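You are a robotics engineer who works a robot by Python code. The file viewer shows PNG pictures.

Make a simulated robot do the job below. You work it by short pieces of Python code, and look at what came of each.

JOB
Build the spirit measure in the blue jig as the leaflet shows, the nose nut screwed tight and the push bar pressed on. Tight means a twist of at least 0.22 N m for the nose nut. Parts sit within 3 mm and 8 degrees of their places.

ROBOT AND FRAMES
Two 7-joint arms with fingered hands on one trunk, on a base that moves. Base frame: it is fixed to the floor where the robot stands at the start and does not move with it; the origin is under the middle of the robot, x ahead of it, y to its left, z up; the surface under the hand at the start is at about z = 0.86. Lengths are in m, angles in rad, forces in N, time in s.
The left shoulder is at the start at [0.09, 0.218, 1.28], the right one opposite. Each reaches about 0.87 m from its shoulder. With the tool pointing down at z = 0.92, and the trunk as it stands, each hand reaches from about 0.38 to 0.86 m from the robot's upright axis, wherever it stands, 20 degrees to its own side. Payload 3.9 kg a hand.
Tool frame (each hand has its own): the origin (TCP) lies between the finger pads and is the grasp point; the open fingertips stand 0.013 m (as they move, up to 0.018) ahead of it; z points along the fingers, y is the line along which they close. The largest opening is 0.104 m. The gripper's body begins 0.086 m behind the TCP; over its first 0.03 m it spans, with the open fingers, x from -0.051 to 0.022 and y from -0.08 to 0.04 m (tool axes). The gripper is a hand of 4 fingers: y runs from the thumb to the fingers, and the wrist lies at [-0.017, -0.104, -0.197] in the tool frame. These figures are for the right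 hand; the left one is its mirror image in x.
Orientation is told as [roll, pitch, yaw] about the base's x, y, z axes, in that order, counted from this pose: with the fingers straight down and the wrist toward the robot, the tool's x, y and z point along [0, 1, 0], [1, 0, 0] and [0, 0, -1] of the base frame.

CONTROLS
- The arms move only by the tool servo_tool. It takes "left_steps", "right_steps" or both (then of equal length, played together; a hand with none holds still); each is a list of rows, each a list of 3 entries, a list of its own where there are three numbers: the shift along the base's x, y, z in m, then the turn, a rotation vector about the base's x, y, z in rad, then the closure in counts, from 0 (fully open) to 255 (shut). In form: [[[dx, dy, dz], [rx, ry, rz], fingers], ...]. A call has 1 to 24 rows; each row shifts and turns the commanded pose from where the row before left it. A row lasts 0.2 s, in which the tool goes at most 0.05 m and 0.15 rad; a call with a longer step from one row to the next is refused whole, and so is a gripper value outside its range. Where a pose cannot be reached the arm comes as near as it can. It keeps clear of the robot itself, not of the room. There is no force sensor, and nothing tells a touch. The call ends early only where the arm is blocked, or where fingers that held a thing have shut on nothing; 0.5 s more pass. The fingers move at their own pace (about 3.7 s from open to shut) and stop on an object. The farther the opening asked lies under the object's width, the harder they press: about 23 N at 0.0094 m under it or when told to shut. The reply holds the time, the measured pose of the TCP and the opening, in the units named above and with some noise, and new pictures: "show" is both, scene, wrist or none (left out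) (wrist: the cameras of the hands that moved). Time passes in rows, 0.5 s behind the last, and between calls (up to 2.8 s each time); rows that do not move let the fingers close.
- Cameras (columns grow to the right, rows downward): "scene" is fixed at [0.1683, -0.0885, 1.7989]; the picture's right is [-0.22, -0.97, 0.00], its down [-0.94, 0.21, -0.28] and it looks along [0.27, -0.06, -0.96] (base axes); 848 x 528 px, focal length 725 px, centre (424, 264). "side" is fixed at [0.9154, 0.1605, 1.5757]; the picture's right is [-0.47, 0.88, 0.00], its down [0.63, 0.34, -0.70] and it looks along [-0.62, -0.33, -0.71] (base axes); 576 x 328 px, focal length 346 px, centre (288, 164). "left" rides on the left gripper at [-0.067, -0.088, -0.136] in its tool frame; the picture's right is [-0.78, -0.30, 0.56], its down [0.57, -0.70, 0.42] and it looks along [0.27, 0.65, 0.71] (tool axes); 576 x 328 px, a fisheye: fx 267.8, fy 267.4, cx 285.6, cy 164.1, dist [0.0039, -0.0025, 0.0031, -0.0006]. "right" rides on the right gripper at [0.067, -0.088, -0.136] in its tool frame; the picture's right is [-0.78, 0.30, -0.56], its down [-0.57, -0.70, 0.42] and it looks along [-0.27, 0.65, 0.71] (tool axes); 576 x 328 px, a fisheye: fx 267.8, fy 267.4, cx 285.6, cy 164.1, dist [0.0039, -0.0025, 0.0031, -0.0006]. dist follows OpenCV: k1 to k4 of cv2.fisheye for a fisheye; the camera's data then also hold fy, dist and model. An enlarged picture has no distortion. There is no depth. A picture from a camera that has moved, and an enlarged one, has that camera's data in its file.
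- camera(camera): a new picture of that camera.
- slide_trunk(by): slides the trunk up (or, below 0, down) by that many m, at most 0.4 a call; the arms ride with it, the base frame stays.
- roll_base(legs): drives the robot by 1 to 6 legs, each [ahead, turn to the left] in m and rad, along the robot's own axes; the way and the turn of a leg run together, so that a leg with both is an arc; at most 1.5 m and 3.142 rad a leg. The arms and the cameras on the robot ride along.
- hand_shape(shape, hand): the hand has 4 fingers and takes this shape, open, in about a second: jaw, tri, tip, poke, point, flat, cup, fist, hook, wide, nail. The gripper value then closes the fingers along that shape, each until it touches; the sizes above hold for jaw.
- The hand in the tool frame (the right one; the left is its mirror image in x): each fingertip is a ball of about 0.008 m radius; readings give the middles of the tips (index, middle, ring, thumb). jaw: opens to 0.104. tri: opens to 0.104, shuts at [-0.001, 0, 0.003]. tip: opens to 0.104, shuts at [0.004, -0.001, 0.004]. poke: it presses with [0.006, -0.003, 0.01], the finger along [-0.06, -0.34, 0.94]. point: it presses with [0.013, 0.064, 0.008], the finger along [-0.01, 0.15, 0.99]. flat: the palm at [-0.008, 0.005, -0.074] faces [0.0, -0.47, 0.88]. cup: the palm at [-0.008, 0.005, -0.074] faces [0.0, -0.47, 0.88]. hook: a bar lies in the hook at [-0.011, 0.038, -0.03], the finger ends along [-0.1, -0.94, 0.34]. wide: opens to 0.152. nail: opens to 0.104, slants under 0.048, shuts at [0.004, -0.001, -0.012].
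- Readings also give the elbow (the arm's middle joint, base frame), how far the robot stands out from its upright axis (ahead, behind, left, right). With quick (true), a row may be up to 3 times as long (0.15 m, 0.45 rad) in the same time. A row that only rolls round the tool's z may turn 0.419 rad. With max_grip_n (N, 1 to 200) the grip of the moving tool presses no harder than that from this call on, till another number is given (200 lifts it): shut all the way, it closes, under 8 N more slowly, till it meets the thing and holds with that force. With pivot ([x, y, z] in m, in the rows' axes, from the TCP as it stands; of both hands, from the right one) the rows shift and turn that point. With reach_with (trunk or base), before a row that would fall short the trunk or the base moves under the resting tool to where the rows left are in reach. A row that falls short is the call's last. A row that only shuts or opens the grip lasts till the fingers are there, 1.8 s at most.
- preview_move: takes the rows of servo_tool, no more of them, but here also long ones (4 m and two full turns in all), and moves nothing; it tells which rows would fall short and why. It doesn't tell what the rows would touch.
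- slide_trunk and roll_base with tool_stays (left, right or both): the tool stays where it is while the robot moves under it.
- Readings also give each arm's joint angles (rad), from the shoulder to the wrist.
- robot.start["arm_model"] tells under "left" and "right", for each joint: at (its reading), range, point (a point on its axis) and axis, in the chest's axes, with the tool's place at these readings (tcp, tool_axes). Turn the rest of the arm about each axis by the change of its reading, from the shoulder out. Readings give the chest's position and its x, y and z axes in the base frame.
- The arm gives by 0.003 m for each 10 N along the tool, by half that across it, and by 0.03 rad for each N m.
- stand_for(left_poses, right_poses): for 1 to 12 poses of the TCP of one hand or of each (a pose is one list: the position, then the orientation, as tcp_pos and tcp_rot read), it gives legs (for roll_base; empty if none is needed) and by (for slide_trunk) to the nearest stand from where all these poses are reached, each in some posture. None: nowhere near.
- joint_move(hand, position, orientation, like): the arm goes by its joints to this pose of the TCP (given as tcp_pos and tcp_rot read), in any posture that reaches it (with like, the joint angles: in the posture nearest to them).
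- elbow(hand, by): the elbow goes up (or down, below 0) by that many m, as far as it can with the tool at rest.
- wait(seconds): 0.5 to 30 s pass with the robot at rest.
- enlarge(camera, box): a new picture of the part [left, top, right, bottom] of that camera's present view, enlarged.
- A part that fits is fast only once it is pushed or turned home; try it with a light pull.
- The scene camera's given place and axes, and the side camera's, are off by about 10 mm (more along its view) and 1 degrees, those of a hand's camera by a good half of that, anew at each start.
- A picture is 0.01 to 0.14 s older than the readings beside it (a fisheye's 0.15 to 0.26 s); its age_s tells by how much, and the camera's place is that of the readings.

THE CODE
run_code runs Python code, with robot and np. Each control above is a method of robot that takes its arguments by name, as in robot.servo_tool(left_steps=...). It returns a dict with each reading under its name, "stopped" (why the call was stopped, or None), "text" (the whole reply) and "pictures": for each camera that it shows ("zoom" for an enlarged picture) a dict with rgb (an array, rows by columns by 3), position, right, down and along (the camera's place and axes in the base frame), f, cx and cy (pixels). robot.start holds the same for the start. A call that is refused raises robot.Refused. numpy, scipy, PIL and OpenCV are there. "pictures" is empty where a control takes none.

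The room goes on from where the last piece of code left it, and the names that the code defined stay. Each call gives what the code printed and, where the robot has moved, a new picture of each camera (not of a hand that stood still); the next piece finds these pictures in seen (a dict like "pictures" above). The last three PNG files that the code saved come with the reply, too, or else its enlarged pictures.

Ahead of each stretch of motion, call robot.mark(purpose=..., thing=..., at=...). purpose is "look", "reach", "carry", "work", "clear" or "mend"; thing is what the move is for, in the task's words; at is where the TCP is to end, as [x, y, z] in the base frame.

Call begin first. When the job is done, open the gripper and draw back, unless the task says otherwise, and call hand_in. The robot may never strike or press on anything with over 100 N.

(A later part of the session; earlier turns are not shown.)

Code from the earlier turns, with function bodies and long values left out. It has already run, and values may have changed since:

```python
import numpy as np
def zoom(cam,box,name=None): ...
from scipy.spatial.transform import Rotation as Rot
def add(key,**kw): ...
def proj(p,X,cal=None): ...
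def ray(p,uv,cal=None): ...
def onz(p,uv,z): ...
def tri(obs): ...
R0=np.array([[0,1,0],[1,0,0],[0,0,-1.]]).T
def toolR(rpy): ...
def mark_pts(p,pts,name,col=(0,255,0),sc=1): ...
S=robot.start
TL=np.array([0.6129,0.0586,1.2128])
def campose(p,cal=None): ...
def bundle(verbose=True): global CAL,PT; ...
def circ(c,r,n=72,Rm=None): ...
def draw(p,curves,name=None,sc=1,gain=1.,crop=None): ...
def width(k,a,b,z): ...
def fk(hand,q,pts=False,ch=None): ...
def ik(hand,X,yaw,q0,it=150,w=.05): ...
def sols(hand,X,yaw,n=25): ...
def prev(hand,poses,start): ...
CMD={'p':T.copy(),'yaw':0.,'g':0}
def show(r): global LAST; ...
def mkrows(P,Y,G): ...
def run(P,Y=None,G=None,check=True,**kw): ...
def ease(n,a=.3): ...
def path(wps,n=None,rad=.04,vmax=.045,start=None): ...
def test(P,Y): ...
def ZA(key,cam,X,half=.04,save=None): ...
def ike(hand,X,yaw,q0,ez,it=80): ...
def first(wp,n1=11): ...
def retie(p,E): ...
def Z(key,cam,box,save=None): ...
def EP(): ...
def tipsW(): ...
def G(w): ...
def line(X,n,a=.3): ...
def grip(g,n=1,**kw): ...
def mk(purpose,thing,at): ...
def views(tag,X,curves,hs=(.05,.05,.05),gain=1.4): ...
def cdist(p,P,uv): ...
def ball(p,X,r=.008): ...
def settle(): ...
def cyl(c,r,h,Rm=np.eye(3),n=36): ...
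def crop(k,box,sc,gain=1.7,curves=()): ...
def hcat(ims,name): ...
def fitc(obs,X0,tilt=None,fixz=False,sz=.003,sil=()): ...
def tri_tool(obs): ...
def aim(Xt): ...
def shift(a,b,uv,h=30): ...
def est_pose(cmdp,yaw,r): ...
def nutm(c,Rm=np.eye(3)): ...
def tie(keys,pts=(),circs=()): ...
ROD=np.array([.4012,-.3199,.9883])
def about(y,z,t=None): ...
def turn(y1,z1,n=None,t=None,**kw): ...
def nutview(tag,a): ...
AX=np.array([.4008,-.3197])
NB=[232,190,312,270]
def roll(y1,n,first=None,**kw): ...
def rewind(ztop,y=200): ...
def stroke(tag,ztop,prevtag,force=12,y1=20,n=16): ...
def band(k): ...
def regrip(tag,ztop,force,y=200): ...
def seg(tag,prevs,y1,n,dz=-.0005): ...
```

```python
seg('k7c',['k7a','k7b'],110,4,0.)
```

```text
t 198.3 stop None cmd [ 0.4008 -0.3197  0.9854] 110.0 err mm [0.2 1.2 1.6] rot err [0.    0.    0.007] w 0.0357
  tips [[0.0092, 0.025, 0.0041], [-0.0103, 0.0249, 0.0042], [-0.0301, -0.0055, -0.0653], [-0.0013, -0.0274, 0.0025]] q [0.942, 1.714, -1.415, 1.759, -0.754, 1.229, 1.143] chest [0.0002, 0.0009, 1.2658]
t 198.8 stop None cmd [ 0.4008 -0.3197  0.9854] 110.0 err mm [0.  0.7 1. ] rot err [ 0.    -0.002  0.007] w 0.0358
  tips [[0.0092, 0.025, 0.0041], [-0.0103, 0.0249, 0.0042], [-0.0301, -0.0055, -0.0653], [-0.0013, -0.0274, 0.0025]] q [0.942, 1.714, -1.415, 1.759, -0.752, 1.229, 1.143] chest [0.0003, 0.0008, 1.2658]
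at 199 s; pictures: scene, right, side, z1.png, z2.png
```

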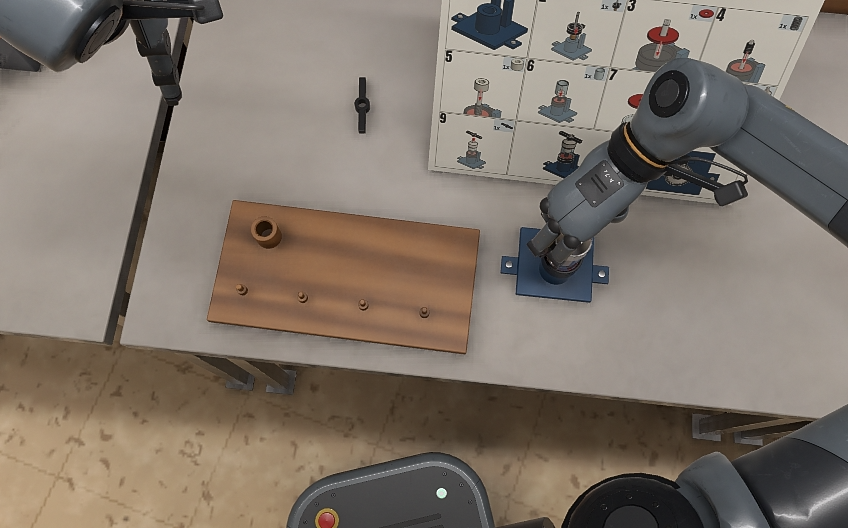

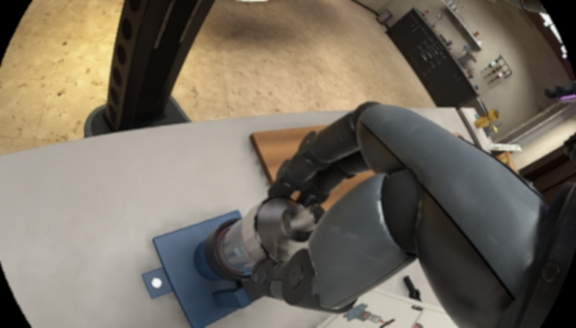

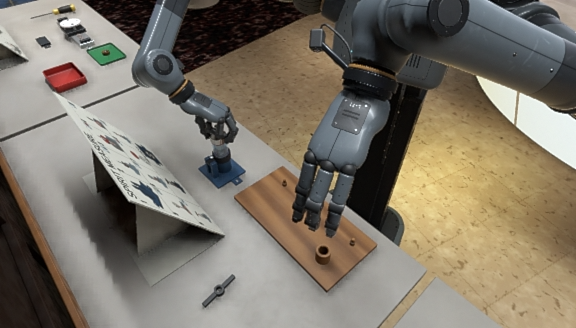

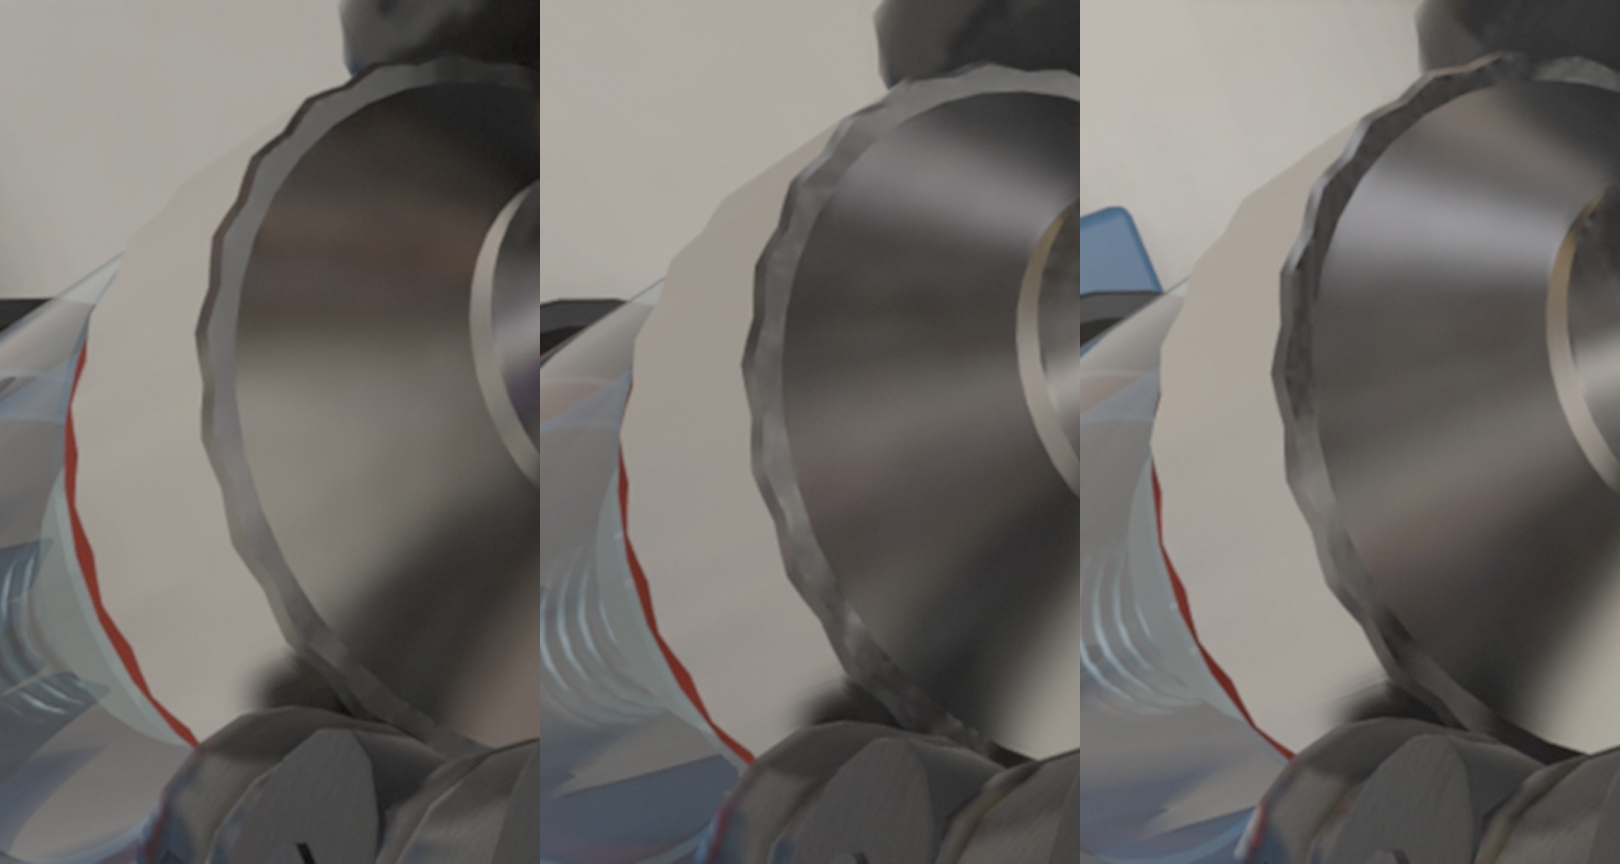

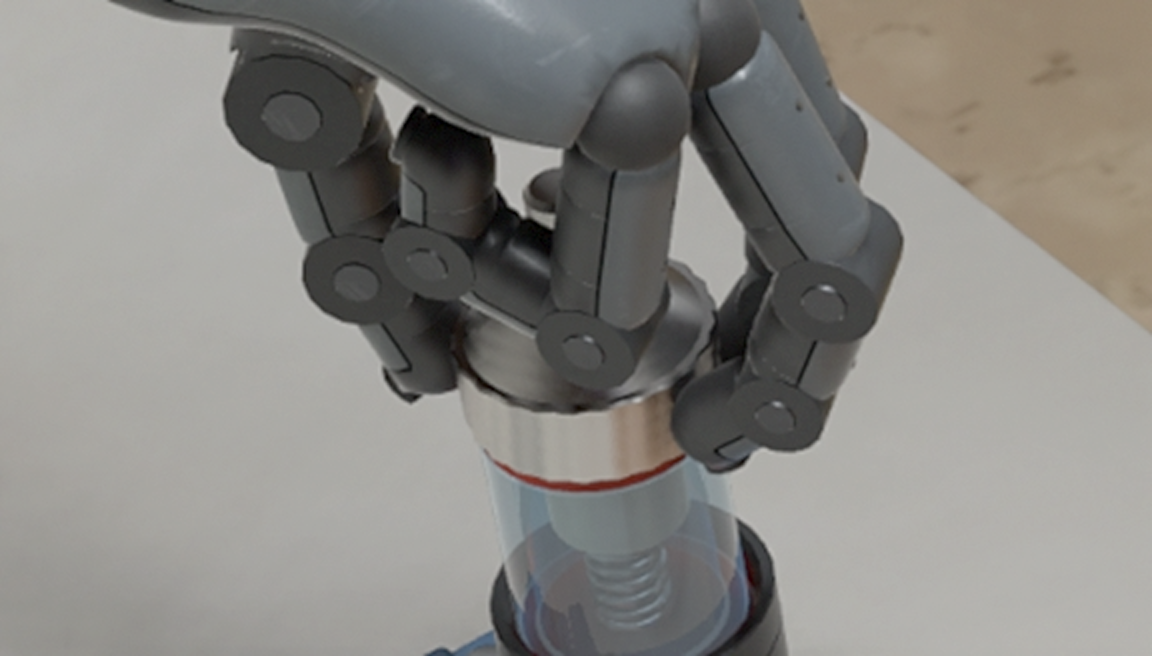

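```python
ks=['k7c']
for i,y in enumerate((102,94,86)):
    roll(y,2,max_grip_n=20);settle();k='k8%d'%i;Z(k,'right',NB);ZA(k+'c','scene',[ROD[0],ROD[1],.985],.04);ks.append(k)
    print('yaw lag fk',Rot.from_matrix(EP()[1]@toolR([0,0,np.radians(y)]).T).as_rotvec())
hcat([draw(k,[],gain=1.5,sc=1.2,crop=(40,0,400,576)) for k in ks],'z1.png')
hcat([draw(k+'c',[],gain=1.5,sc=1.6,crop=(270,130,620,480)) for k in ks[1:]],'z2.png')
```

```text
t 199.5 stop None cmd [ 0.4008 -0.3197  0.9854] 102.0 err mm [0.3 0.5 0.9] rot err [0.    0.002 0.013] w 0.0344
  tips [[0.0092, 0.025, 0.0041], [-0.0103, 0.0242, 0.0028], [-0.0301, -0.0055, -0.0653], [0.0009, -0.0267, 0.0029]] q [0.918, 1.758, -1.417, 1.796, -0.712, 1.14, 1.211] chest [-0.0001, 0.0009, 1.2659]
t 200.0 stop None cmd [ 0.4008 -0.3197  0.9854] 102.0 err mm [0.3 0.5 0.8] rot err [0.    0.002 0.011] w 0.0343
  tips [[0.0092, 0.025, 0.0041], [-0.0103, 0.0242, 0.0028], [-0.0301, -0.0055, -0.0653], [0.0009, -0.0267, 0.0029]] q [0.918, 1.759, -1.417, 1.798, -0.71, 1.14, 1.213] chest [0.0002, 0.0009, 1.2659]
yaw lag fk [0.0002 0.     0.0107]
t 200.7 stop None cmd [ 0.4008 -0.3197  0.9854] 94.0 err mm [0.1 0.7 1. ] rot err [0.002 0.002 0.015] w 0.0338
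  tips [[0.0092, 0.025, 0.0041], [-0.011, 0.0259, 0.0038], [-0.0301, -0.0055, -0.0653], [-0.0012, -0.0272, 0.0026]] q [0.895, 1.805, -1.421, 1.843, -0.675, 1.045, 1.285] chest [0.0001, 0.0009, 1.2658]
t 201.2 stop None cmd [ 0.4008 -0.3197  0.9854] 94.0 err mm [0.2 0.6 1. ] rot err [0.002 0.002 0.015] w 0.034
  tips [[0.0092, 0.025, 0.0041], [-0.011, 0.0259, 0.0038], [-0.0301, -0.0055, -0.0653], [-0.0012, -0.0272, 0.0026]] q [0.894, 1.806, -1.421, 1.845, -0.674, 1.045, 1.285] chest [0.0003, 0.0009, 1.2658]
yaw lag fk [-0.0008  0.0016  0.0152]
t 201.9 stop None cmd [ 0.4008 -0.3197  0.9854] 86.0 err mm [0.4 0.6 0.9] rot err [0.002 0.001 0.017] w 0.0338
  tips [[0.0088, 0.0265, 0.0046], [-0.011, 0.0259, 0.0038], [-0.0301, -0.0055, -0.0653], [-0.0003, -0.0266, 0.0023]] q [0.873, 1.85, -1.426, 1.888, -0.639, 0.948, 1.358] chest [0.0001, 0.0009, 1.2659]
t 202.4 stop None cmd [ 0.4008 -0.3197  0.9854] 86.0 err mm [0.5 0.6 0.8] rot err [0.002 0.001 0.016] w 0.0338
  tips [[0.0088, 0.0265, 0.0046], [-0.011, 0.0259, 0.0038], [-0.0301, -0.0055, -0.0653], [-0.0003, -0.0266, 0.0023]] q [0.873, 1.85, -1.426, 1.89, -0.639, 0.946, 1.358] chest [0.0003, 0.001, 1.2659]
yaw lag fk [-0.0004  0.0012  0.016 ]
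at 202 s; pictures: scene, right, side, z1.png, z2.png
```

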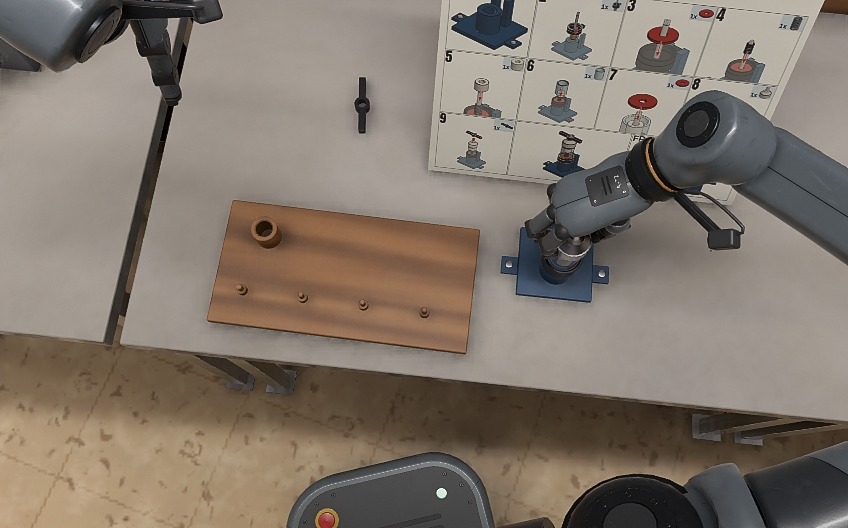

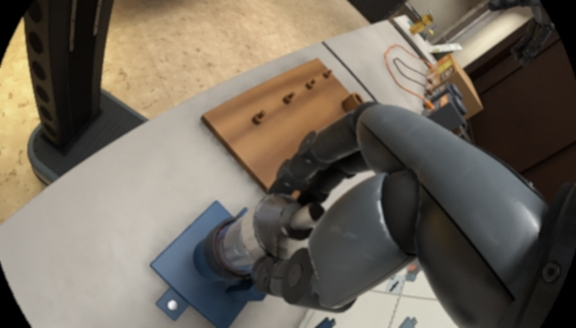

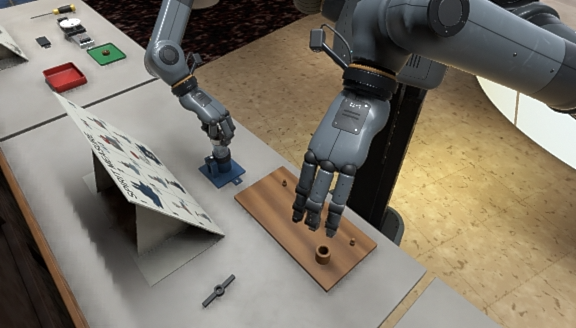

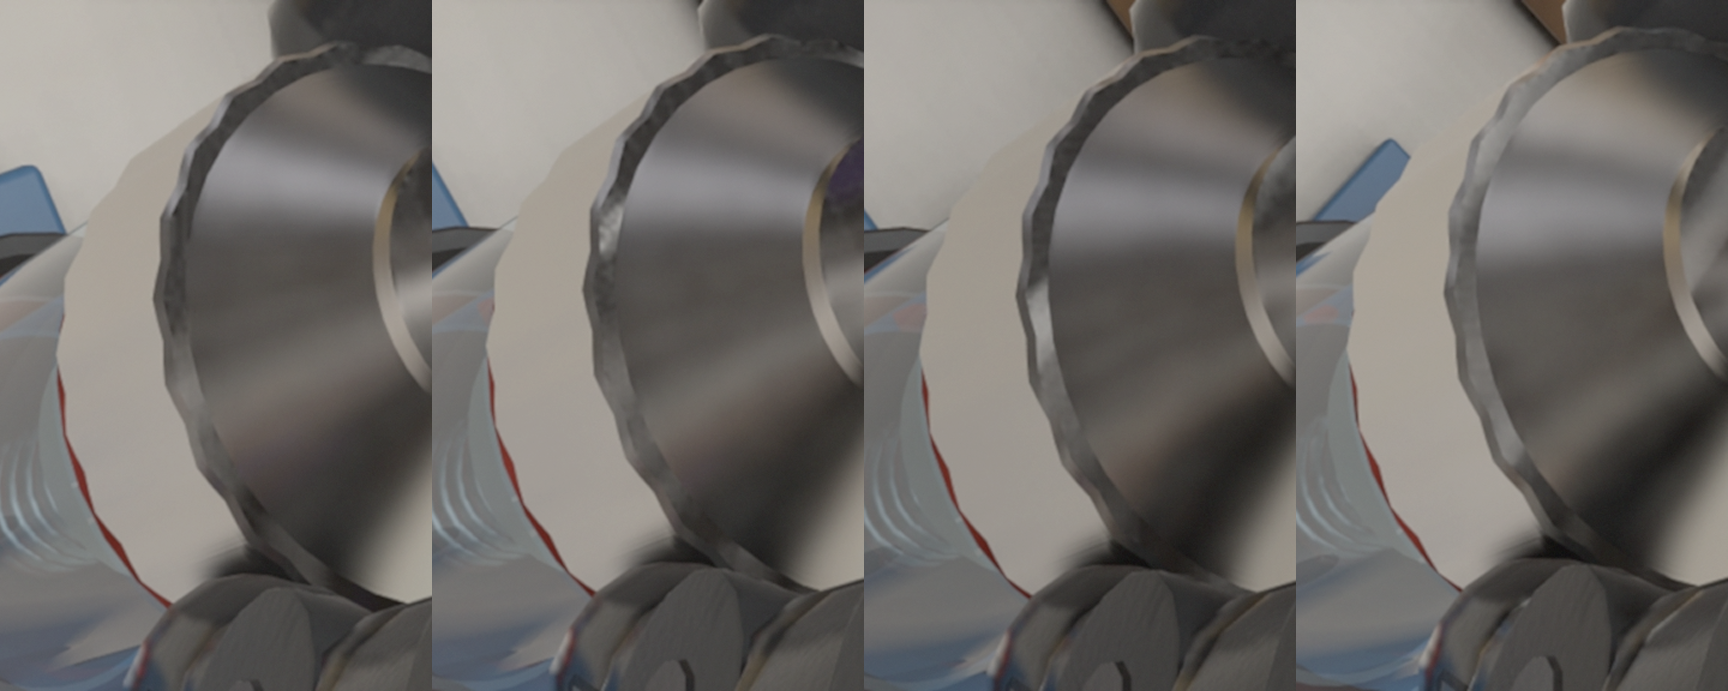

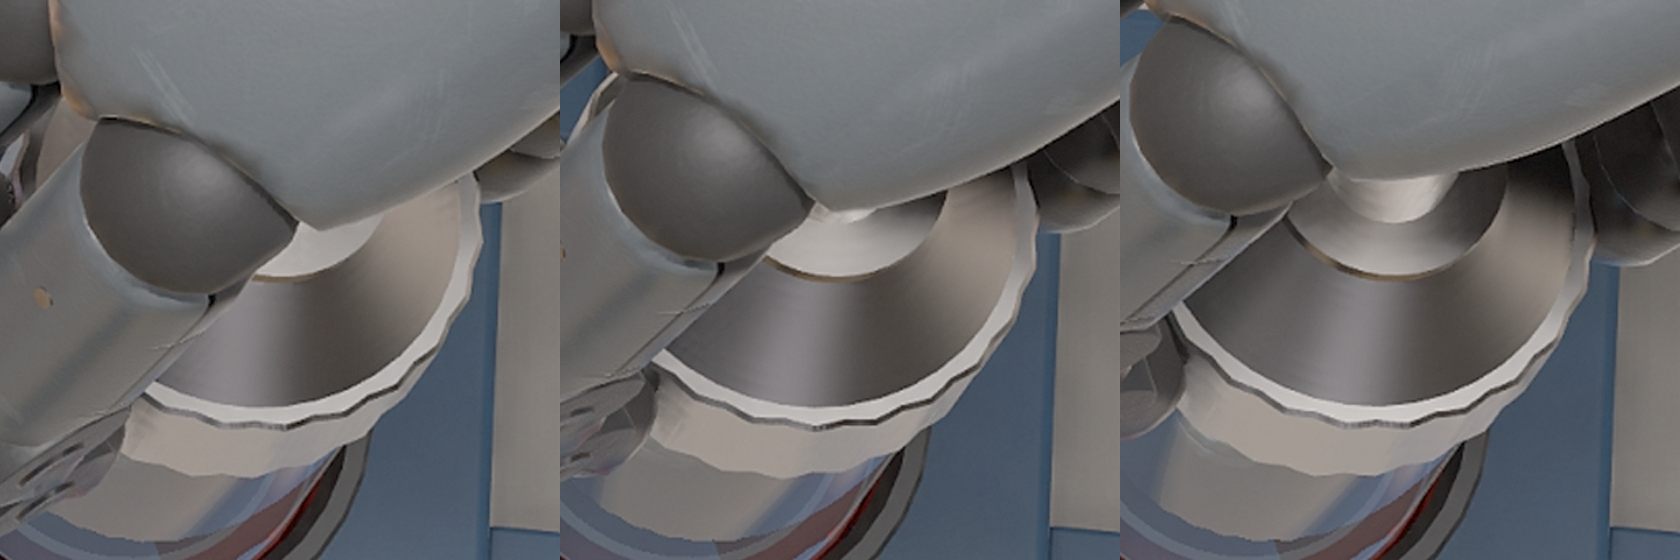

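```python
mk('clear','nose nut',[AX[0],AX[1],1.05])
grip(G(.06));settle()
print('yaw lag',Rot.from_matrix(EP()[1]@toolR([0,0,np.radians(86)]).T).as_rotvec())
ZA('k9c','scene',[ROD[0],ROD[1],.985],.04)
hcat([draw(k,[],gain=1.5,sc=1.6,crop=(270,130,620,480)) for k in('k82c','k9c')],'z1.png')
BAR=PT['bar'].copy()
def barm(c,az,Rm=np.eye(3),L=.0425):
    Rb=Rm@Rot.from_euler('z',az,degrees=True).as_matrix();t=np.linspace(-1,1,30)
    def rect(z):
        s=np.linspace(-1,1,6)
        return np.vstack([np.c_[L*t,0*t+.005,0*t+z],np.c_[L*t,0*t-.005,0*t+z],np.c_[0*s+L,.005*s,0*s+z],np.c_[0*s-L,.005*s,0*s+z]])@Rb.T+c
    return [circ(c,.011,24,Rm),circ(c-Rm[:,2]*.012,.011,24,Rm),rect(-.001),rect(-.011),circ(c,.0064,16,Rm)]
ZA('m0sc','scene',BAR,.055);ZA('m0si','side',BAR,.04);ZA('m0le','left',BAR,.05)
hcat([draw('m0sc',barm(BAR,-12),gain=2,sc=1.3,crop=(300,0,550,528)),draw('m0si',barm(BAR,-12),gain=2,sc=2,crop=(100,0,480,328)),draw('m0le',barm(BAR,-12),gain=2)],'z2.png')
draw('rC',barm(BAR,-12),'z3.png',gain=2.2,sc=4,crop=(160,110,460,250))
c=CMD['p']
for ym in (60,30,10,-10):
    print(ym);prev('right',[([c[0],c[1],1.05],86),([.5,-.22,1.04],ym),([.62,-.1,.98],-18.5),([BAR[0],BAR[1],.93],-18.5),([BAR[0],BAR[1],.872],-18.5),([BAR[0],BAR[1],.93],-18.5),([.6,-.11,1.0],-10),([c[0],c[1],1.05],64.5),([c[0],c[1],1.01],64.5)],(c,86))
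print('left');prev('left',[([BAR[0],BAR[1],.93],-5.5),([BAR[0],BAR[1],.872],-5.5),([BAR[0],BAR[1],.93],-5.5),([.55,-.11,1.0],-20),([c[0],c[1],1.05],-102.5),([c[0],c[1],1.01],-102.5)],(TL,0));
```

```text
t 204.5 stop None cmd [ 0.4008 -0.3197  0.9854] 86.0 err mm [ 1.3  0.3 -0.2] rot err [0.001 0.    0.006] w 0.0602
  tips [[0.0093, 0.037, 0.0046], [-0.0112, 0.038, 0.0033], [-0.0296, -0.0071, -0.0543], [-0.0003, -0.0384, 0.0035]] q [0.869, 1.852, -1.428, 1.894, -0.637, 0.935, 1.363] chest [-0.0007, -0.0, 1.2647]
t 205.0 stop None cmd [ 0.4008 -0.3197  0.9854] 86.0 err mm [ 1.3  0.3 -0.1] rot err [0.001 0.    0.006] w 0.0602
  tips [[0.0093, 0.037, 0.0046], [-0.0112, 0.038, 0.0033], [-0.0296, -0.0071, -0.0543], [-0.0003, -0.0384, 0.0035]] q [0.871, 1.852, -1.428, 1.894, -0.637, 0.935, 1.363] chest [-0.0007, -0.0, 1.2647]
yaw lag [-0.      0.0003  0.0055]
60
right hand would fall short: row 3, 4, 5, 6, 7, 8 (row 3: joint 5, 7 at its end (1 is at the shoulder); short by 0.072 m and 0.559 rad; another posture of the arm reaches the last pose; with reach_with the robot looks for a place 
30
right hand would fall short: row 3, 4, 5, 6, 7, 8 (row 3: joint 5, 7 at its end (1 is at the shoulder); short by 0.108 m and 0.506 rad; another posture of the arm reaches the last pose; with reach_with the robot looks for a place 
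10
right hand would fall short: row 3, 4, 5, 6, 7, 8 (row 3: joint 1, 2 at its end (1 is at the shoulder); short by 0.102 m and 0.279 rad; another posture of the arm reaches the last pose; with reach_with the robot looks for a place 
-10
right hand would fall short: row 3, 4, 5, 6, 7, 8 (row 3: joint 1, 2 at its end (1 is at the shoulder); short by 0.113 m and 0.087 rad; another posture of the arm reaches the last pose; with reach_with the robot looks for a place 
left
left hand would fall short: row 5, 6 (row 5: joint 7 at its end (1 is at the shoulder); short by 0.107 m and 0.593 rad; another posture of the arm reaches the last pose; with reach_with the robot looks for a place from which the r
at 205 s; pictures: scene, right, side, z1.png, z2.png, z3.png
```

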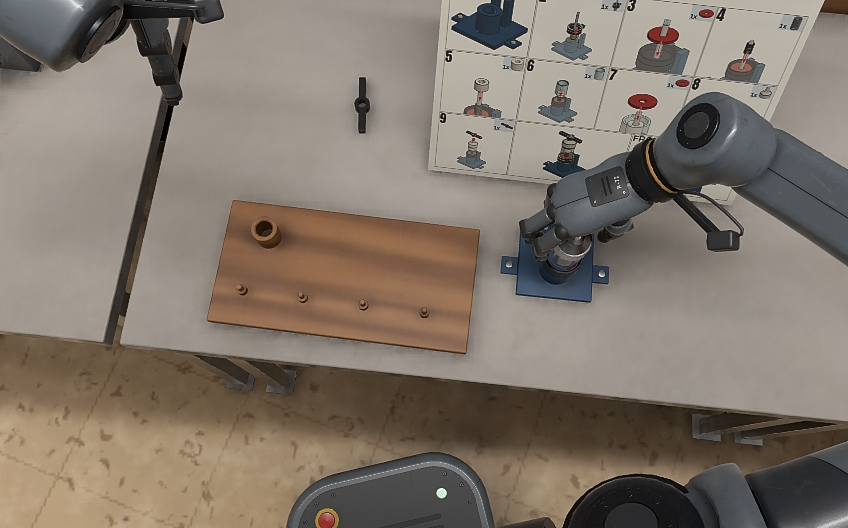

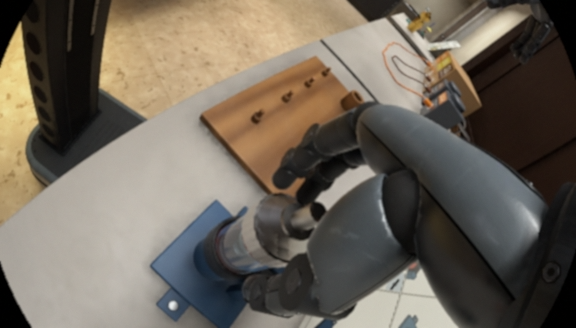

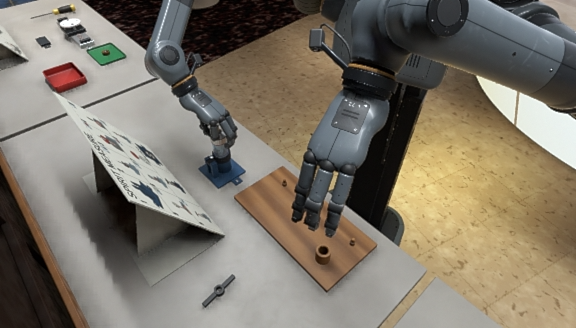

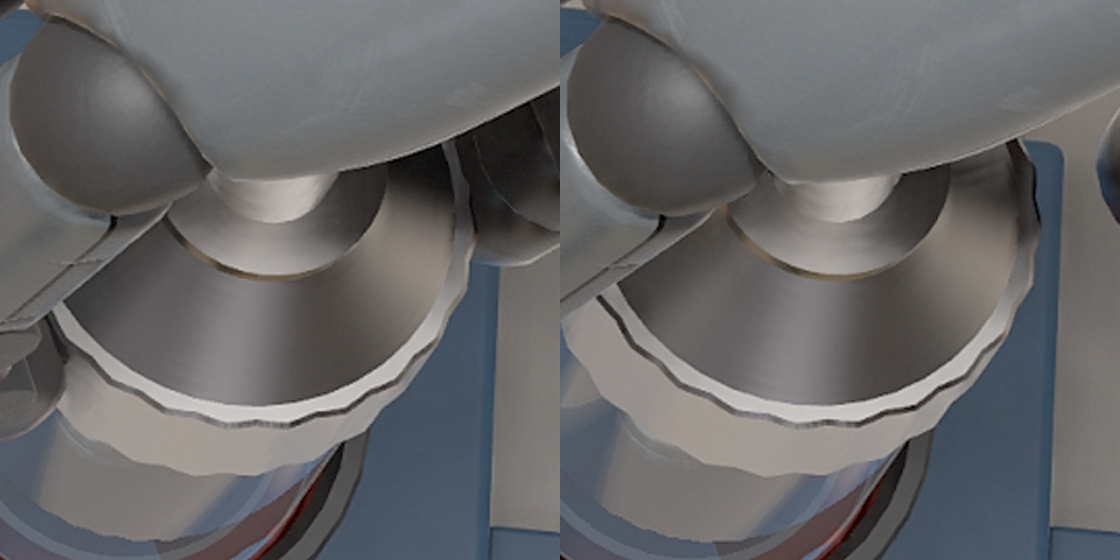

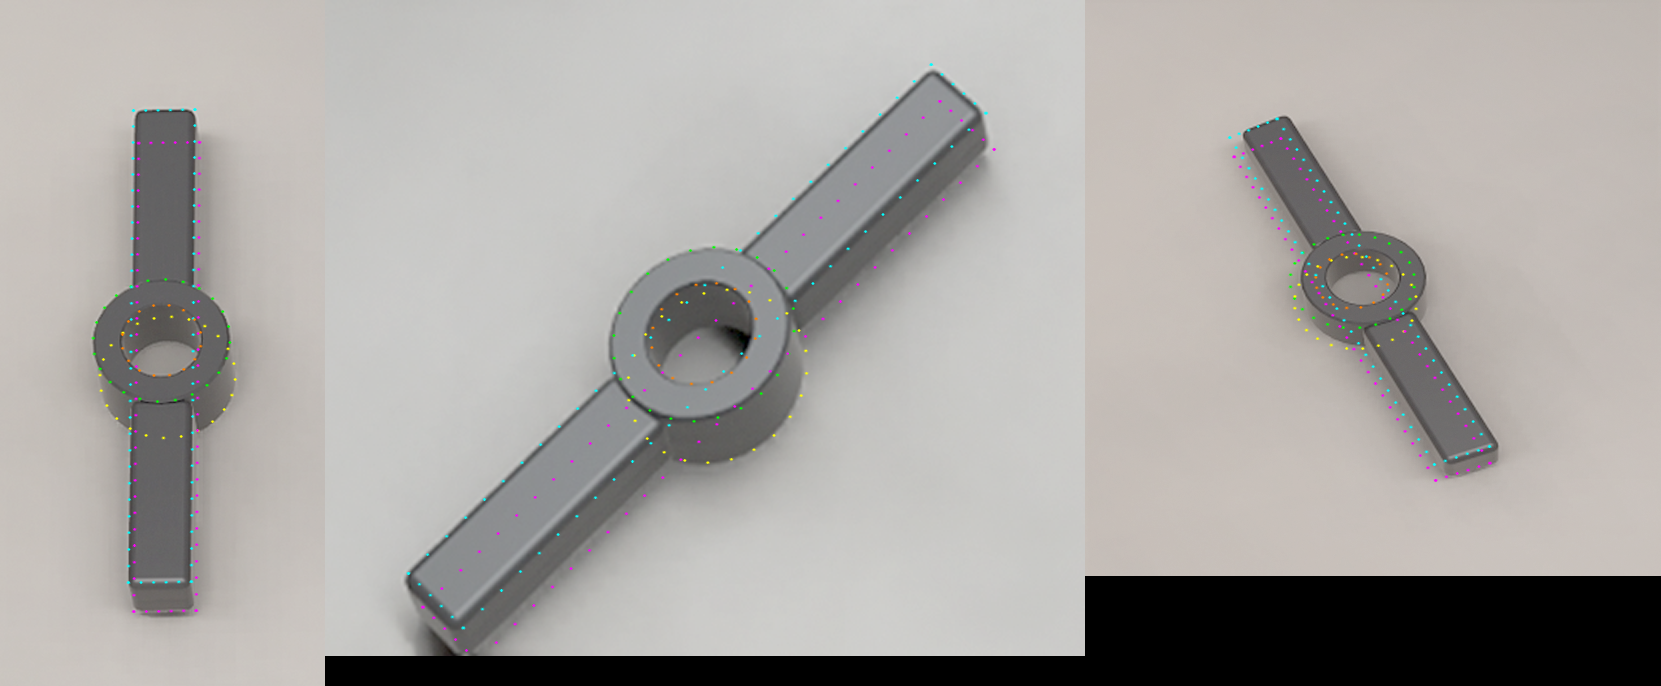

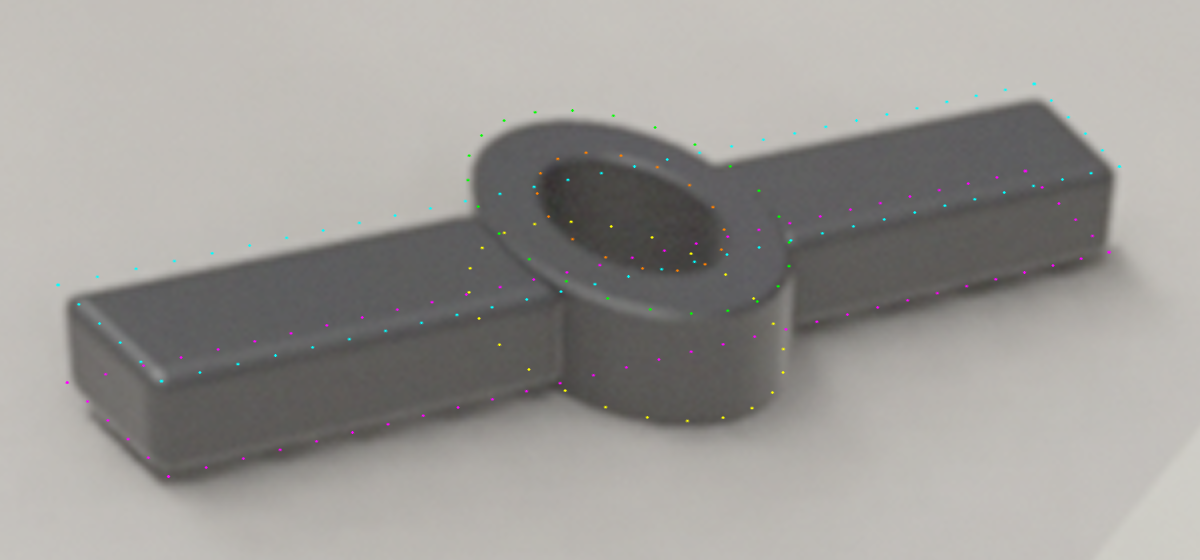

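```python
mk('work','nose nut',CMD['p'])
def lag():return Rot.from_matrix(EP()[1]@toolR([0,0,np.radians(CMD['yaw'])]).T).as_rotvec()[2]
grip(255,max_grip_n=22);print('lag',lag())
roll(72,4);settle();print('lag',lag());ZA('kAc','scene',[ROD[0],ROD[1],.985],.04)
mk('clear','nose nut',[AX[0],AX[1],1.05])
grip(G(.06));print('lag',lag());ZA('kBc','scene',[ROD[0],ROD[1],.985],.04)
hcat([draw(k,[],gain=1.5,sc=1.6,crop=(270,130,620,480)) for k in('k9c','kAc','kBc')],'z1.png')
print('right bar -18');sols('right',[BAR[0],BAR[1],.872],-18.5,20)
print('right bar -60');sols('right',[BAR[0],BAR[1],.872],-62,20)
print('right bar -100');sols('right',[BAR[0],BAR[1],.872],-100,20)
print('left bar -70');sols('left',[BAR[0],BAR[1],.872],-70,20)
```

```text
t 206.7 stop None cmd [ 0.4008 -0.3197  0.9854] 86.0 err mm [ 1.3  0.2 -0.4] rot err [0.001 0.    0.006] w 0.0336
  tips [[0.0089, 0.0246, 0.0047], [-0.0113, 0.0242, 0.0034], [-0.0296, -0.0072, -0.0588], [0.0, -0.0267, 0.0022]] q [0.869, 1.852, -1.428, 1.894, -0.637, 0.935, 1.363] chest [-0.0006, 0.0001, 1.2646]
lag 0.005224649039385814
t 208.0 stop None cmd [ 0.4008 -0.3197  0.9854] 72.0 err mm [-0.7  1.7 -1. ] rot err [0.004 0.001 0.013] w 0.0316
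  tips [[0.0093, 0.0223, 0.0047], [-0.0115, 0.0253, 0.0043], [-0.03, -0.0041, -0.0644], [-0.0027, -0.0263, 0.0036]] q [0.834, 1.93, -1.442, 1.988, -0.592, 0.756, 1.496] chest [-0.0, 0.0015, 1.2646]
t 208.6 stop None cmd [ 0.4008 -0.3197  0.9854] 72.0 err mm [-0.7  1.6 -1. ] rot err [0.003 0.001 0.013] w 0.0318
  tips [[0.0093, 0.0223, 0.0047], [-0.0115, 0.0253, 0.0043], [-0.0301, -0.0047, -0.065], [-0.0028, -0.0272, 0.0032]] q [0.836, 1.93, -1.442, 1.986, -0.59, 0.757, 1.494] chest [-0.0, 0.0014, 1.2646]
lag 0.013416254861305167
t 210.1 stop None cmd [ 0.4008 -0.3197  0.9854] 72.0 err mm [ 0.6  0.  -0.8] rot err [ 0.003  0.002 -0.001] w 0.0598
  tips [[0.0111, 0.0389, 0.0042], [-0.0115, 0.0376, 0.0036], [-0.0303, -0.0071, -0.0551], [-0.0004, -0.0388, 0.0036]] q [0.834, 1.936, -1.443, 1.991, -0.588, 0.747, 1.501] chest [0.0015, 0.0003, 1.2658]
lag -0.0006274811186033674
right bar -18
   [ 0.94  0.56 -1.21  1.28  0.47 -1.15  1.44] [ 0.32 -0.31  1.13] 0.86
   [ 1.42  0.59 -1.76  1.01 -2.04  0.84 -1.76] [ 0.37 -0.29  1.25] 0.8
   [ 0.68  0.25 -0.66  1.18  0.06 -1.23  1.08] [ 0.28 -0.25  1.06] 0.66
   [ 0.6  -0.1   0.17  1.24  2.77  1.19 -2.75] [ 0.26 -0.18  1.04] 0.09
right bar -60
   [ 1.41  0.26 -1.75  0.52 -1.91  1.27 -1.34] [ 0.37 -0.19  1.22] 0.49
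   [ 1.08  0.25 -1.2   0.85  0.55 -1.53  1.98] [ 0.35 -0.22  1.14] 0.48
   [ 0.93  0.02 -0.63  0.7  -0.05 -1.53  1.75] [ 0.32 -0.17  1.1 ] 0.42
   [ 0.91 -0.16 -0.16  0.59 -0.53 -1.45  1.62] [ 0.31 -0.13  1.1 ] 0.24
   [ 0.88 -0.24  0.37  0.91  2.21  1.43 -1.94] [ 0.3  -0.13  1.09] 0.16
   [ 0.99 -0.33  0.44  0.52 -1.08 -1.32  1.54] [ 0.3  -0.1   1.12] 0.07
right bar -100
left bar -70
at 210 s; pictures: scene, right, side, z1.png
```

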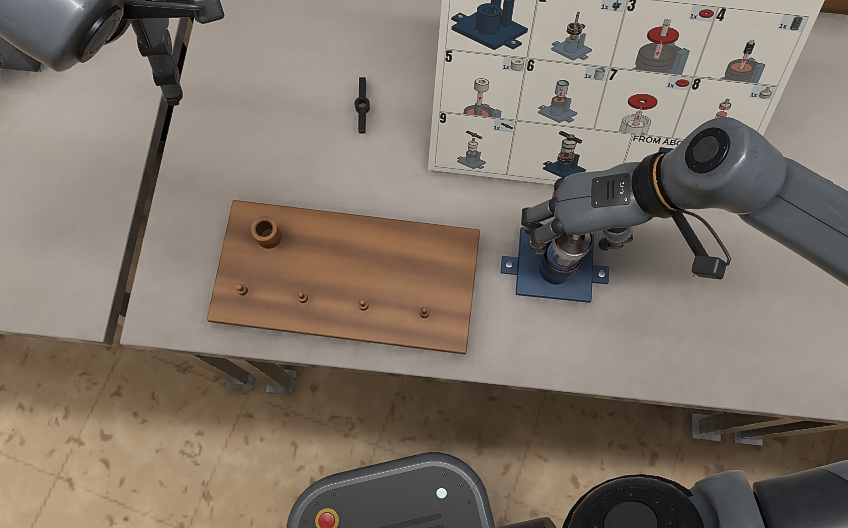

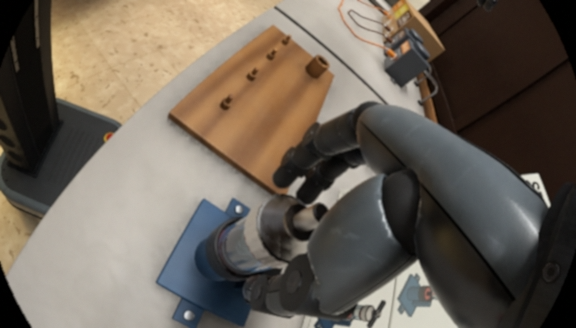

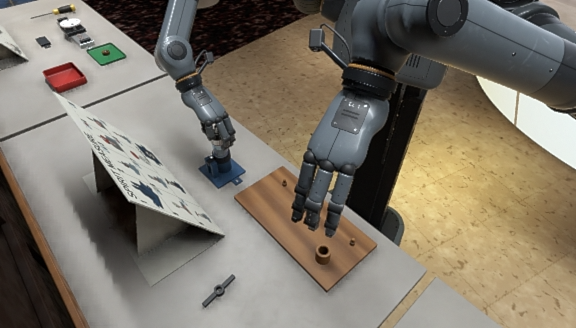

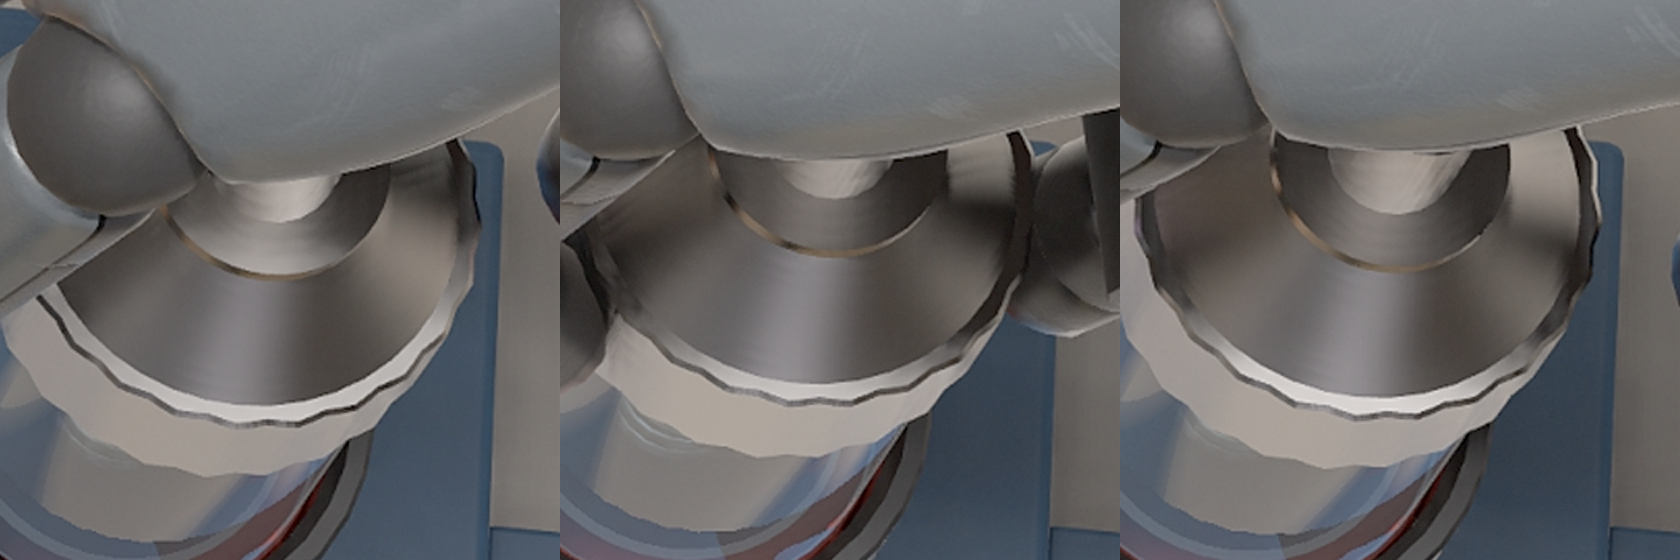

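```python
U=np.array([.94,-.342,0]);V=np.array([.342,.94,0]);sl_=PT['lf9']-PT['lf1'];sl_/=np.linalg.norm(sl_)
Z('lt1','side',[110,170,170,215],'z1.png')
LEAF=np.array([PT['lf1']+V*(.012-a)+sl_*b for a in np.arange(0,.42,.015) for b in np.arange(-.012,.345,.015)])
ASM=np.array([[AX[0],AX[1],z] for z in np.arange(.9,1.021,.01)])
def body(hand,q):
    X,R,P,A=fk(hand,q,True);m=1 if hand=='right' else -1
    S_=[(X+R@np.array([m*x,y,z]),r) for x,y,z,r in[(.012,.06,.003,.01),(0,-.06,0,.01),(.012,.06,-.04,.012),(-.035,.02,-.045,.015),(-.015,.01,-.09,.04),(-.015,-.04,-.11,.04),(0,-.05,-.05,.018),(.067,-.088,-.136,.025)]]
    S_+=[(P[6],.045),(P[5],.055)]+[(P[4]+(P[5]-P[4])*t,.06) for t in np.linspace(0,1,6)]+[(P[3],.07)]
    S_+=[(P[5]+A[5]*s*.055,.04) for s in(-1,1)]
    return np.array([s[0] for s in S_]),np.array([s[1] for s in S_])
LB=body('left',S['left_joint angles'])
def clear(q):
    C,r=body('right',q);D=lambda Pn:np.linalg.norm(C[:,None]-Pn[None],axis=2)-r[:,None]
    return np.array([D(LEAF).min(),D(ASM).min()-.006,(D(LB[0])-LB[1]).min()])
qn=np.array(LAST['right_joint angles'])
for s0,y0,g,yg,ez in (([.41,-.30,1.07],65,[.55,-.10,1.0],-18.5,1.2),([.41,-.30,1.07],65,[.50,-.14,1.03],0,1.2),([.45,-.17,1.05],72,[.56,-.08,.98],-18.5,1.2),([.46,-.13,1.03],72,[.65,-.09,.95],-18.5,1.2)):
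    q0,e,m=ike('right',np.array(s0),y0,qn,1.3 if s0[1]>-.2 else 1.36)
    q1,e1,m1=ike('right',np.array(g),yg,[0.94,0.56,-1.21,1.28,0.47,-1.15,1.44],ez);print(q0.round(2),round(e,4),round(m,2),q1.round(2),round(e1,4),round(m1,2))
    for t in np.linspace(0,1,7):
        q=q0+(q1-q0)*t;X,R=fk('right',q);print('  ',X.round(3),np.degrees(Rot.from_matrix(R@R0.T).as_euler('xyz')).round(0),clear(q).round(3))
```

```text
[ 1.5   2.06 -1.86  2.08 -0.75  0.86  1.87] 0.0 0.44 [ 1.01  0.95 -1.24  2.13  0.6  -1.57  1.72] 0.0 0.38
   [ 0.41 -0.3   1.07] [ 0.  0. 65.] [0.184 0.047 0.294]
   [ 0.5   -0.226  1.098] [ -6. -15.  57.] [0.154 0.087 0.219]
   [ 0.57  -0.169  1.122] [ -5. -27.  44.] [0.129 0.14  0.173]
   [ 0.618 -0.136  1.124] [  3. -32.  25.] [0.107 0.135 0.141]
   [ 0.634 -0.12   1.097] [  9. -27.   5.] [0.091 0.148 0.128]
   [ 0.612 -0.11   1.048] [  9. -15.  -9.] [0.088 0.127 0.093]
   [ 0.55 -0.1   1.  ] [ -0.  -0. -19.] [0.094 0.103 0.083]
[ 1.5   2.06 -1.86  2.08 -0.75  0.86  1.87] 0.0 0.44 [ 0.73  1.2  -0.95  2.41  0.62 -1.41  1.35] 0.0 0.11
   [ 0.41 -0.3   1.07] [ 0.  0. 65.] [0.184 0.047 0.294]
   [ 0.484 -0.223  1.1  ] [ -8. -14.  61.] [0.171 0.08  0.217]
   [ 0.538 -0.166  1.126] [ -9. -26.  52.] [0.161 0.143 0.164]
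   [ 0.573 -0.137  1.133] [ -5. -32.  37.] [0.147 0.136 0.143]
   [ 0.582 -0.129  1.114] [  2. -28.  20.] [0.133 0.15  0.149]
   [ 0.558 -0.133  1.073] [  3. -17.   7.] [0.121 0.148 0.146]
   [ 0.5  -0.14  1.03] [0. 0. 0.] [0.114 0.135 0.139]
[ 0.91  1.6  -1.07  2.01 -1.06  0.84  2.28] 0.0 0.51 [ 1.07  0.88 -1.32  2.05  0.59 -1.54  1.77] 0.0 0.46
   [ 0.45 -0.17  1.05] [-0. -0. 72.] [0.182 0.086 0.199]
   [ 0.502 -0.078  1.105] [  2. -24.  63.] [0.198 0.151 0.095]
   [ 0.56  -0.035  1.152] [ 12. -38.  43.] [0.202 0.15  0.047]
   [ 0.613 -0.03   1.159] [ 25. -39.  17.] [0.179 0.134 0.038]
   [ 0.641 -0.043  1.117] [ 28. -29.  -2.] [0.141 0.118 0.082]
   [ 0.624 -0.06   1.046] [ 18. -14. -13.] [0.113 0.105 0.06 ]
   [ 0.56 -0.08  0.98] [  0.   0. -18.] [0.106 0.097 0.086]
[ 1.13  1.48 -1.33  1.98 -1.12  0.75  2.38] 0.0 0.54 [ 1.14  0.76 -1.38  1.67  0.64 -1.32  1.64] 0.0 0.69
   [ 0.46 -0.13  1.03] [ 0.  0. 72.] [0.178 0.123 0.17 ]
   [ 0.518 -0.049  1.081] [  2. -21.  63.] [0.181 0.152 0.08 ]
   [ 0.589 -0.014  1.123] [  9. -35.  46.] [0.174 0.142 0.053]
   [ 0.657 -0.017  1.13 ] [ 19. -37.  22.] [0.157 0.127 0.037]
   [ 0.701 -0.041  1.092] [ 22. -30.   2.] [0.119 0.112 0.065]
   [ 0.701 -0.069  1.023] [ 15. -16. -10.] [0.087 0.096 0.074]
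   [ 0.65 -0.09  0.95] [  0.   0. -18.] [0.065 0.089 0.078]
at 210 s; pictures: z1.png
```

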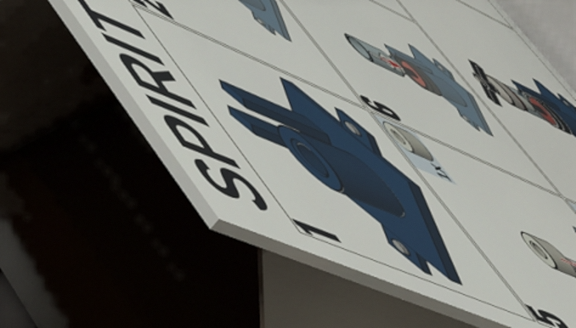

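```python
c=CMD['p']
run(path([[c[0],c[1],1.062],[.42,-.275,1.075]],n=6,rad=.025),Y=[72,71,68,63,58,55],G=0)
mk('reach','push bar',[BAR[0],BAR[1]-.005,.872])
show(robot.hand_shape(shape='tip',hand='right'));CMD['g']=0
q0=np.array(LAST['right_joint angles']);g=np.array([.55,-.11,1.01]);yg=-18.5
q1,e1,m1=ike('right',g,yg,[0.94,0.56,-1.21,1.28,0.47,-1.15,1.44],1.22);print(q1,e1,m1)
cl=np.array([clear(q0+(q1-q0)*t) for t in np.linspace(0,1,15)]);print(cl.min(0))
q=q1
for X,y,ez in (([BAR[0],BAR[1],.872],-18.5,1.2),([.56,-.13,1.0],0,1.22),([.48,-.22,1.05],35,1.25),([.40,-.32,1.05],64.5,1.28),([.40,-.32,1.01],64.5,1.28)):
    q,e,m=ike('right',np.array(X),y,q,ez);print(X,y,q.round(2),round(e,4),round(m,2),clear(q).round(3))
if cl.min()>.05 and e1<1e-4:
    r=robot.joint_move(hand='right',position=[float(v) for v in g],orientation=[0.,0.,float(np.radians(yg))],like=[float(v) for v in q1])
    CMD.update(p=g.copy(),yaw=yg);show(r);print(r['text'][:200])
```

```text
t 211.8 stop None cmd [ 0.42  -0.275  1.075] 55.0 err mm [-0.5  1.6  0.5] rot err [-0.002  0.001  0.005] w 0.0948
  tips [[0.0125, 0.0589, 0.0025], [-0.0119, 0.0596, 0.0044], [-0.0302, -0.007, -0.0539], [0.0, -0.0611, 0.0015]] q [1.009, 2.059, -1.333, 2.159, -0.763, 0.695, 2.114] chest [-0.0001, -0.0003, 1.2634]
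t 213.0 stop None cmd [ 0.42  -0.275  1.075] 55.0 err mm [-0.3  1.3  0.4] rot err [-0.002  0.001  0.005] w 0.097
  tips [[0.0122, 0.058, 0.0033], [-0.0111, -0.0029, -0.0435], [-0.0302, -0.007, -0.0539], [0.0, -0.0611, 0.0015]] q [1.009, 2.059, -1.335, 2.159, -0.761, 0.695, 2.11] chest [0.0001, -0.0003, 1.2634]
[ 1.0658  1.0128 -1.2693  2.1644  0.6529 -1.543   1.7392] 2.8376564442927523e-16 0.34885402679535016
[0.0851 0.0413 0.081 ]
[np.float64(0.699392012469021), np.float64(-0.11663350894279681), 0.872] -18.5 [ 1.21  0.65 -1.63  1.33  0.7  -1.    1.68] 0.0 0.93 [0.049 0.076 0.142]
[0.56, -0.13, 1.0] 0 [ 0.96  1.14 -1.2   2.17  0.64 -1.24  1.39] 0.0 0.34 [0.083 0.115 0.128]
[0.48, -0.22, 1.05] 35 [ 0.22  1.53 -0.31  2.41  1.24 -0.92  0.38] 0.0 0.11 [0.132 0.062 0.239]
[0.4, -0.32, 1.05] 64.5 [-0.66  1.55  0.63  2.27  2.03 -1.03 -0.74] 0.0 0.24 [0.176 0.05  0.324]
[0.4, -0.32, 1.01] 64.5 [-0.63  1.58  0.47  2.26  1.98 -0.93 -0.79] 0.0 0.26 [0.156 0.032 0.346]
at 213 s; pictures: scene, right, side
```

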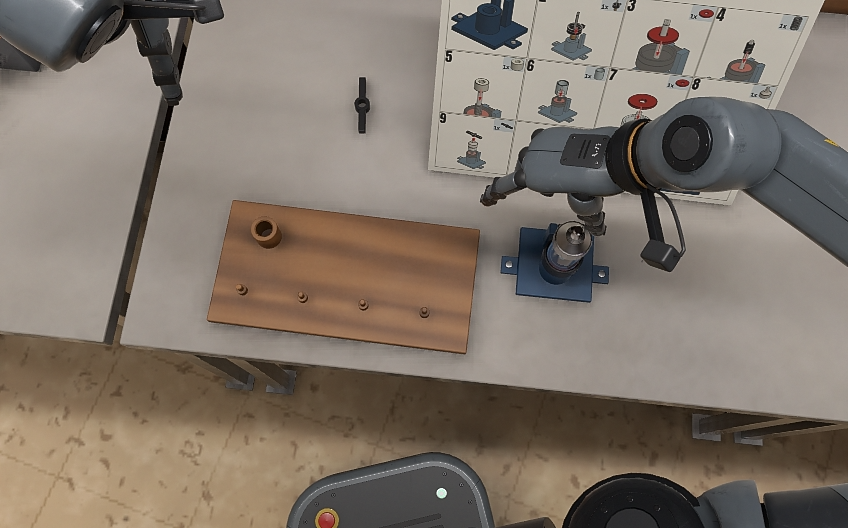

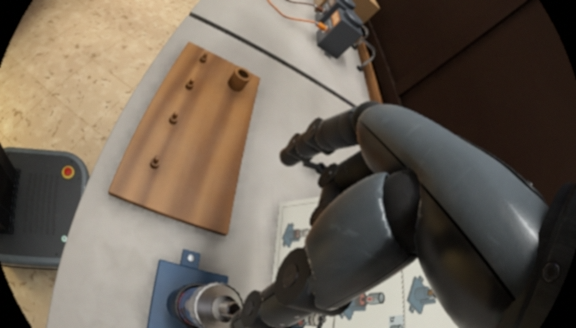

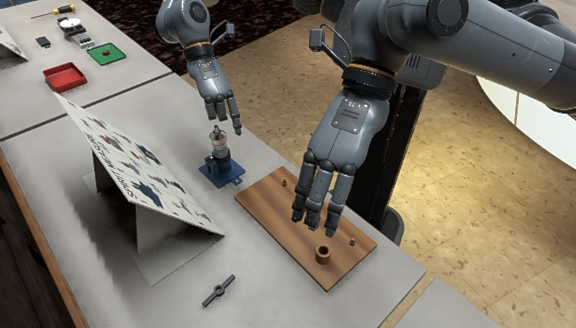

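```python
print(cl[:,1].round(3))
NT=np.array([.4012,-.3198,.9885])
ZA('n0sc','scene',NT,.045);ZA('n0si','side',NT,.055)
hcat([draw('n0sc',nutm(NT),gain=1.4,sc=1.5,crop=(200,60,650,500)),draw('n0si',nutm(NT),gain=1.4,sc=2,crop=(150,0,430,328))],'z1.png')
assert np.argmin(cl[:,1])==0
r=robot.joint_move(hand='right',position=[float(v) for v in g],orientation=[0.,0.,float(np.radians(yg))],like=[float(v) for v in q1])
CMD.update(p=g.copy(),yaw=yg);show(r);print(LAST['trunk travel left (down, up)'],LAST['right_elbow'])
```

```text
[0.041 0.056 0.093 0.132 0.142 0.136 0.133 0.135 0.141 0.15  0.145 0.139 0.132 0.127 0.12 ]
t 220.1 stop None cmd [ 0.55 -0.11  1.01] -18.5 err mm [0.  0.2 0.3] rot err [-0.001 -0.004  0.003] w 0.097
  tips [[0.0119, 0.058, 0.0019], [-0.0108, -0.0042, -0.0453], [-0.0302, -0.007, -0.0539], [0.0, -0.0611, 0.0015]] q [1.03, 0.997, -1.237, 2.161, 0.628, -1.559, 1.719] chest [0.0004, -0.0012, 1.2642]
[-0.716, 0.224] [0.2965, -0.4108, 1.2131]
at 221 s; pictures: scene, right, side, z1.png
```

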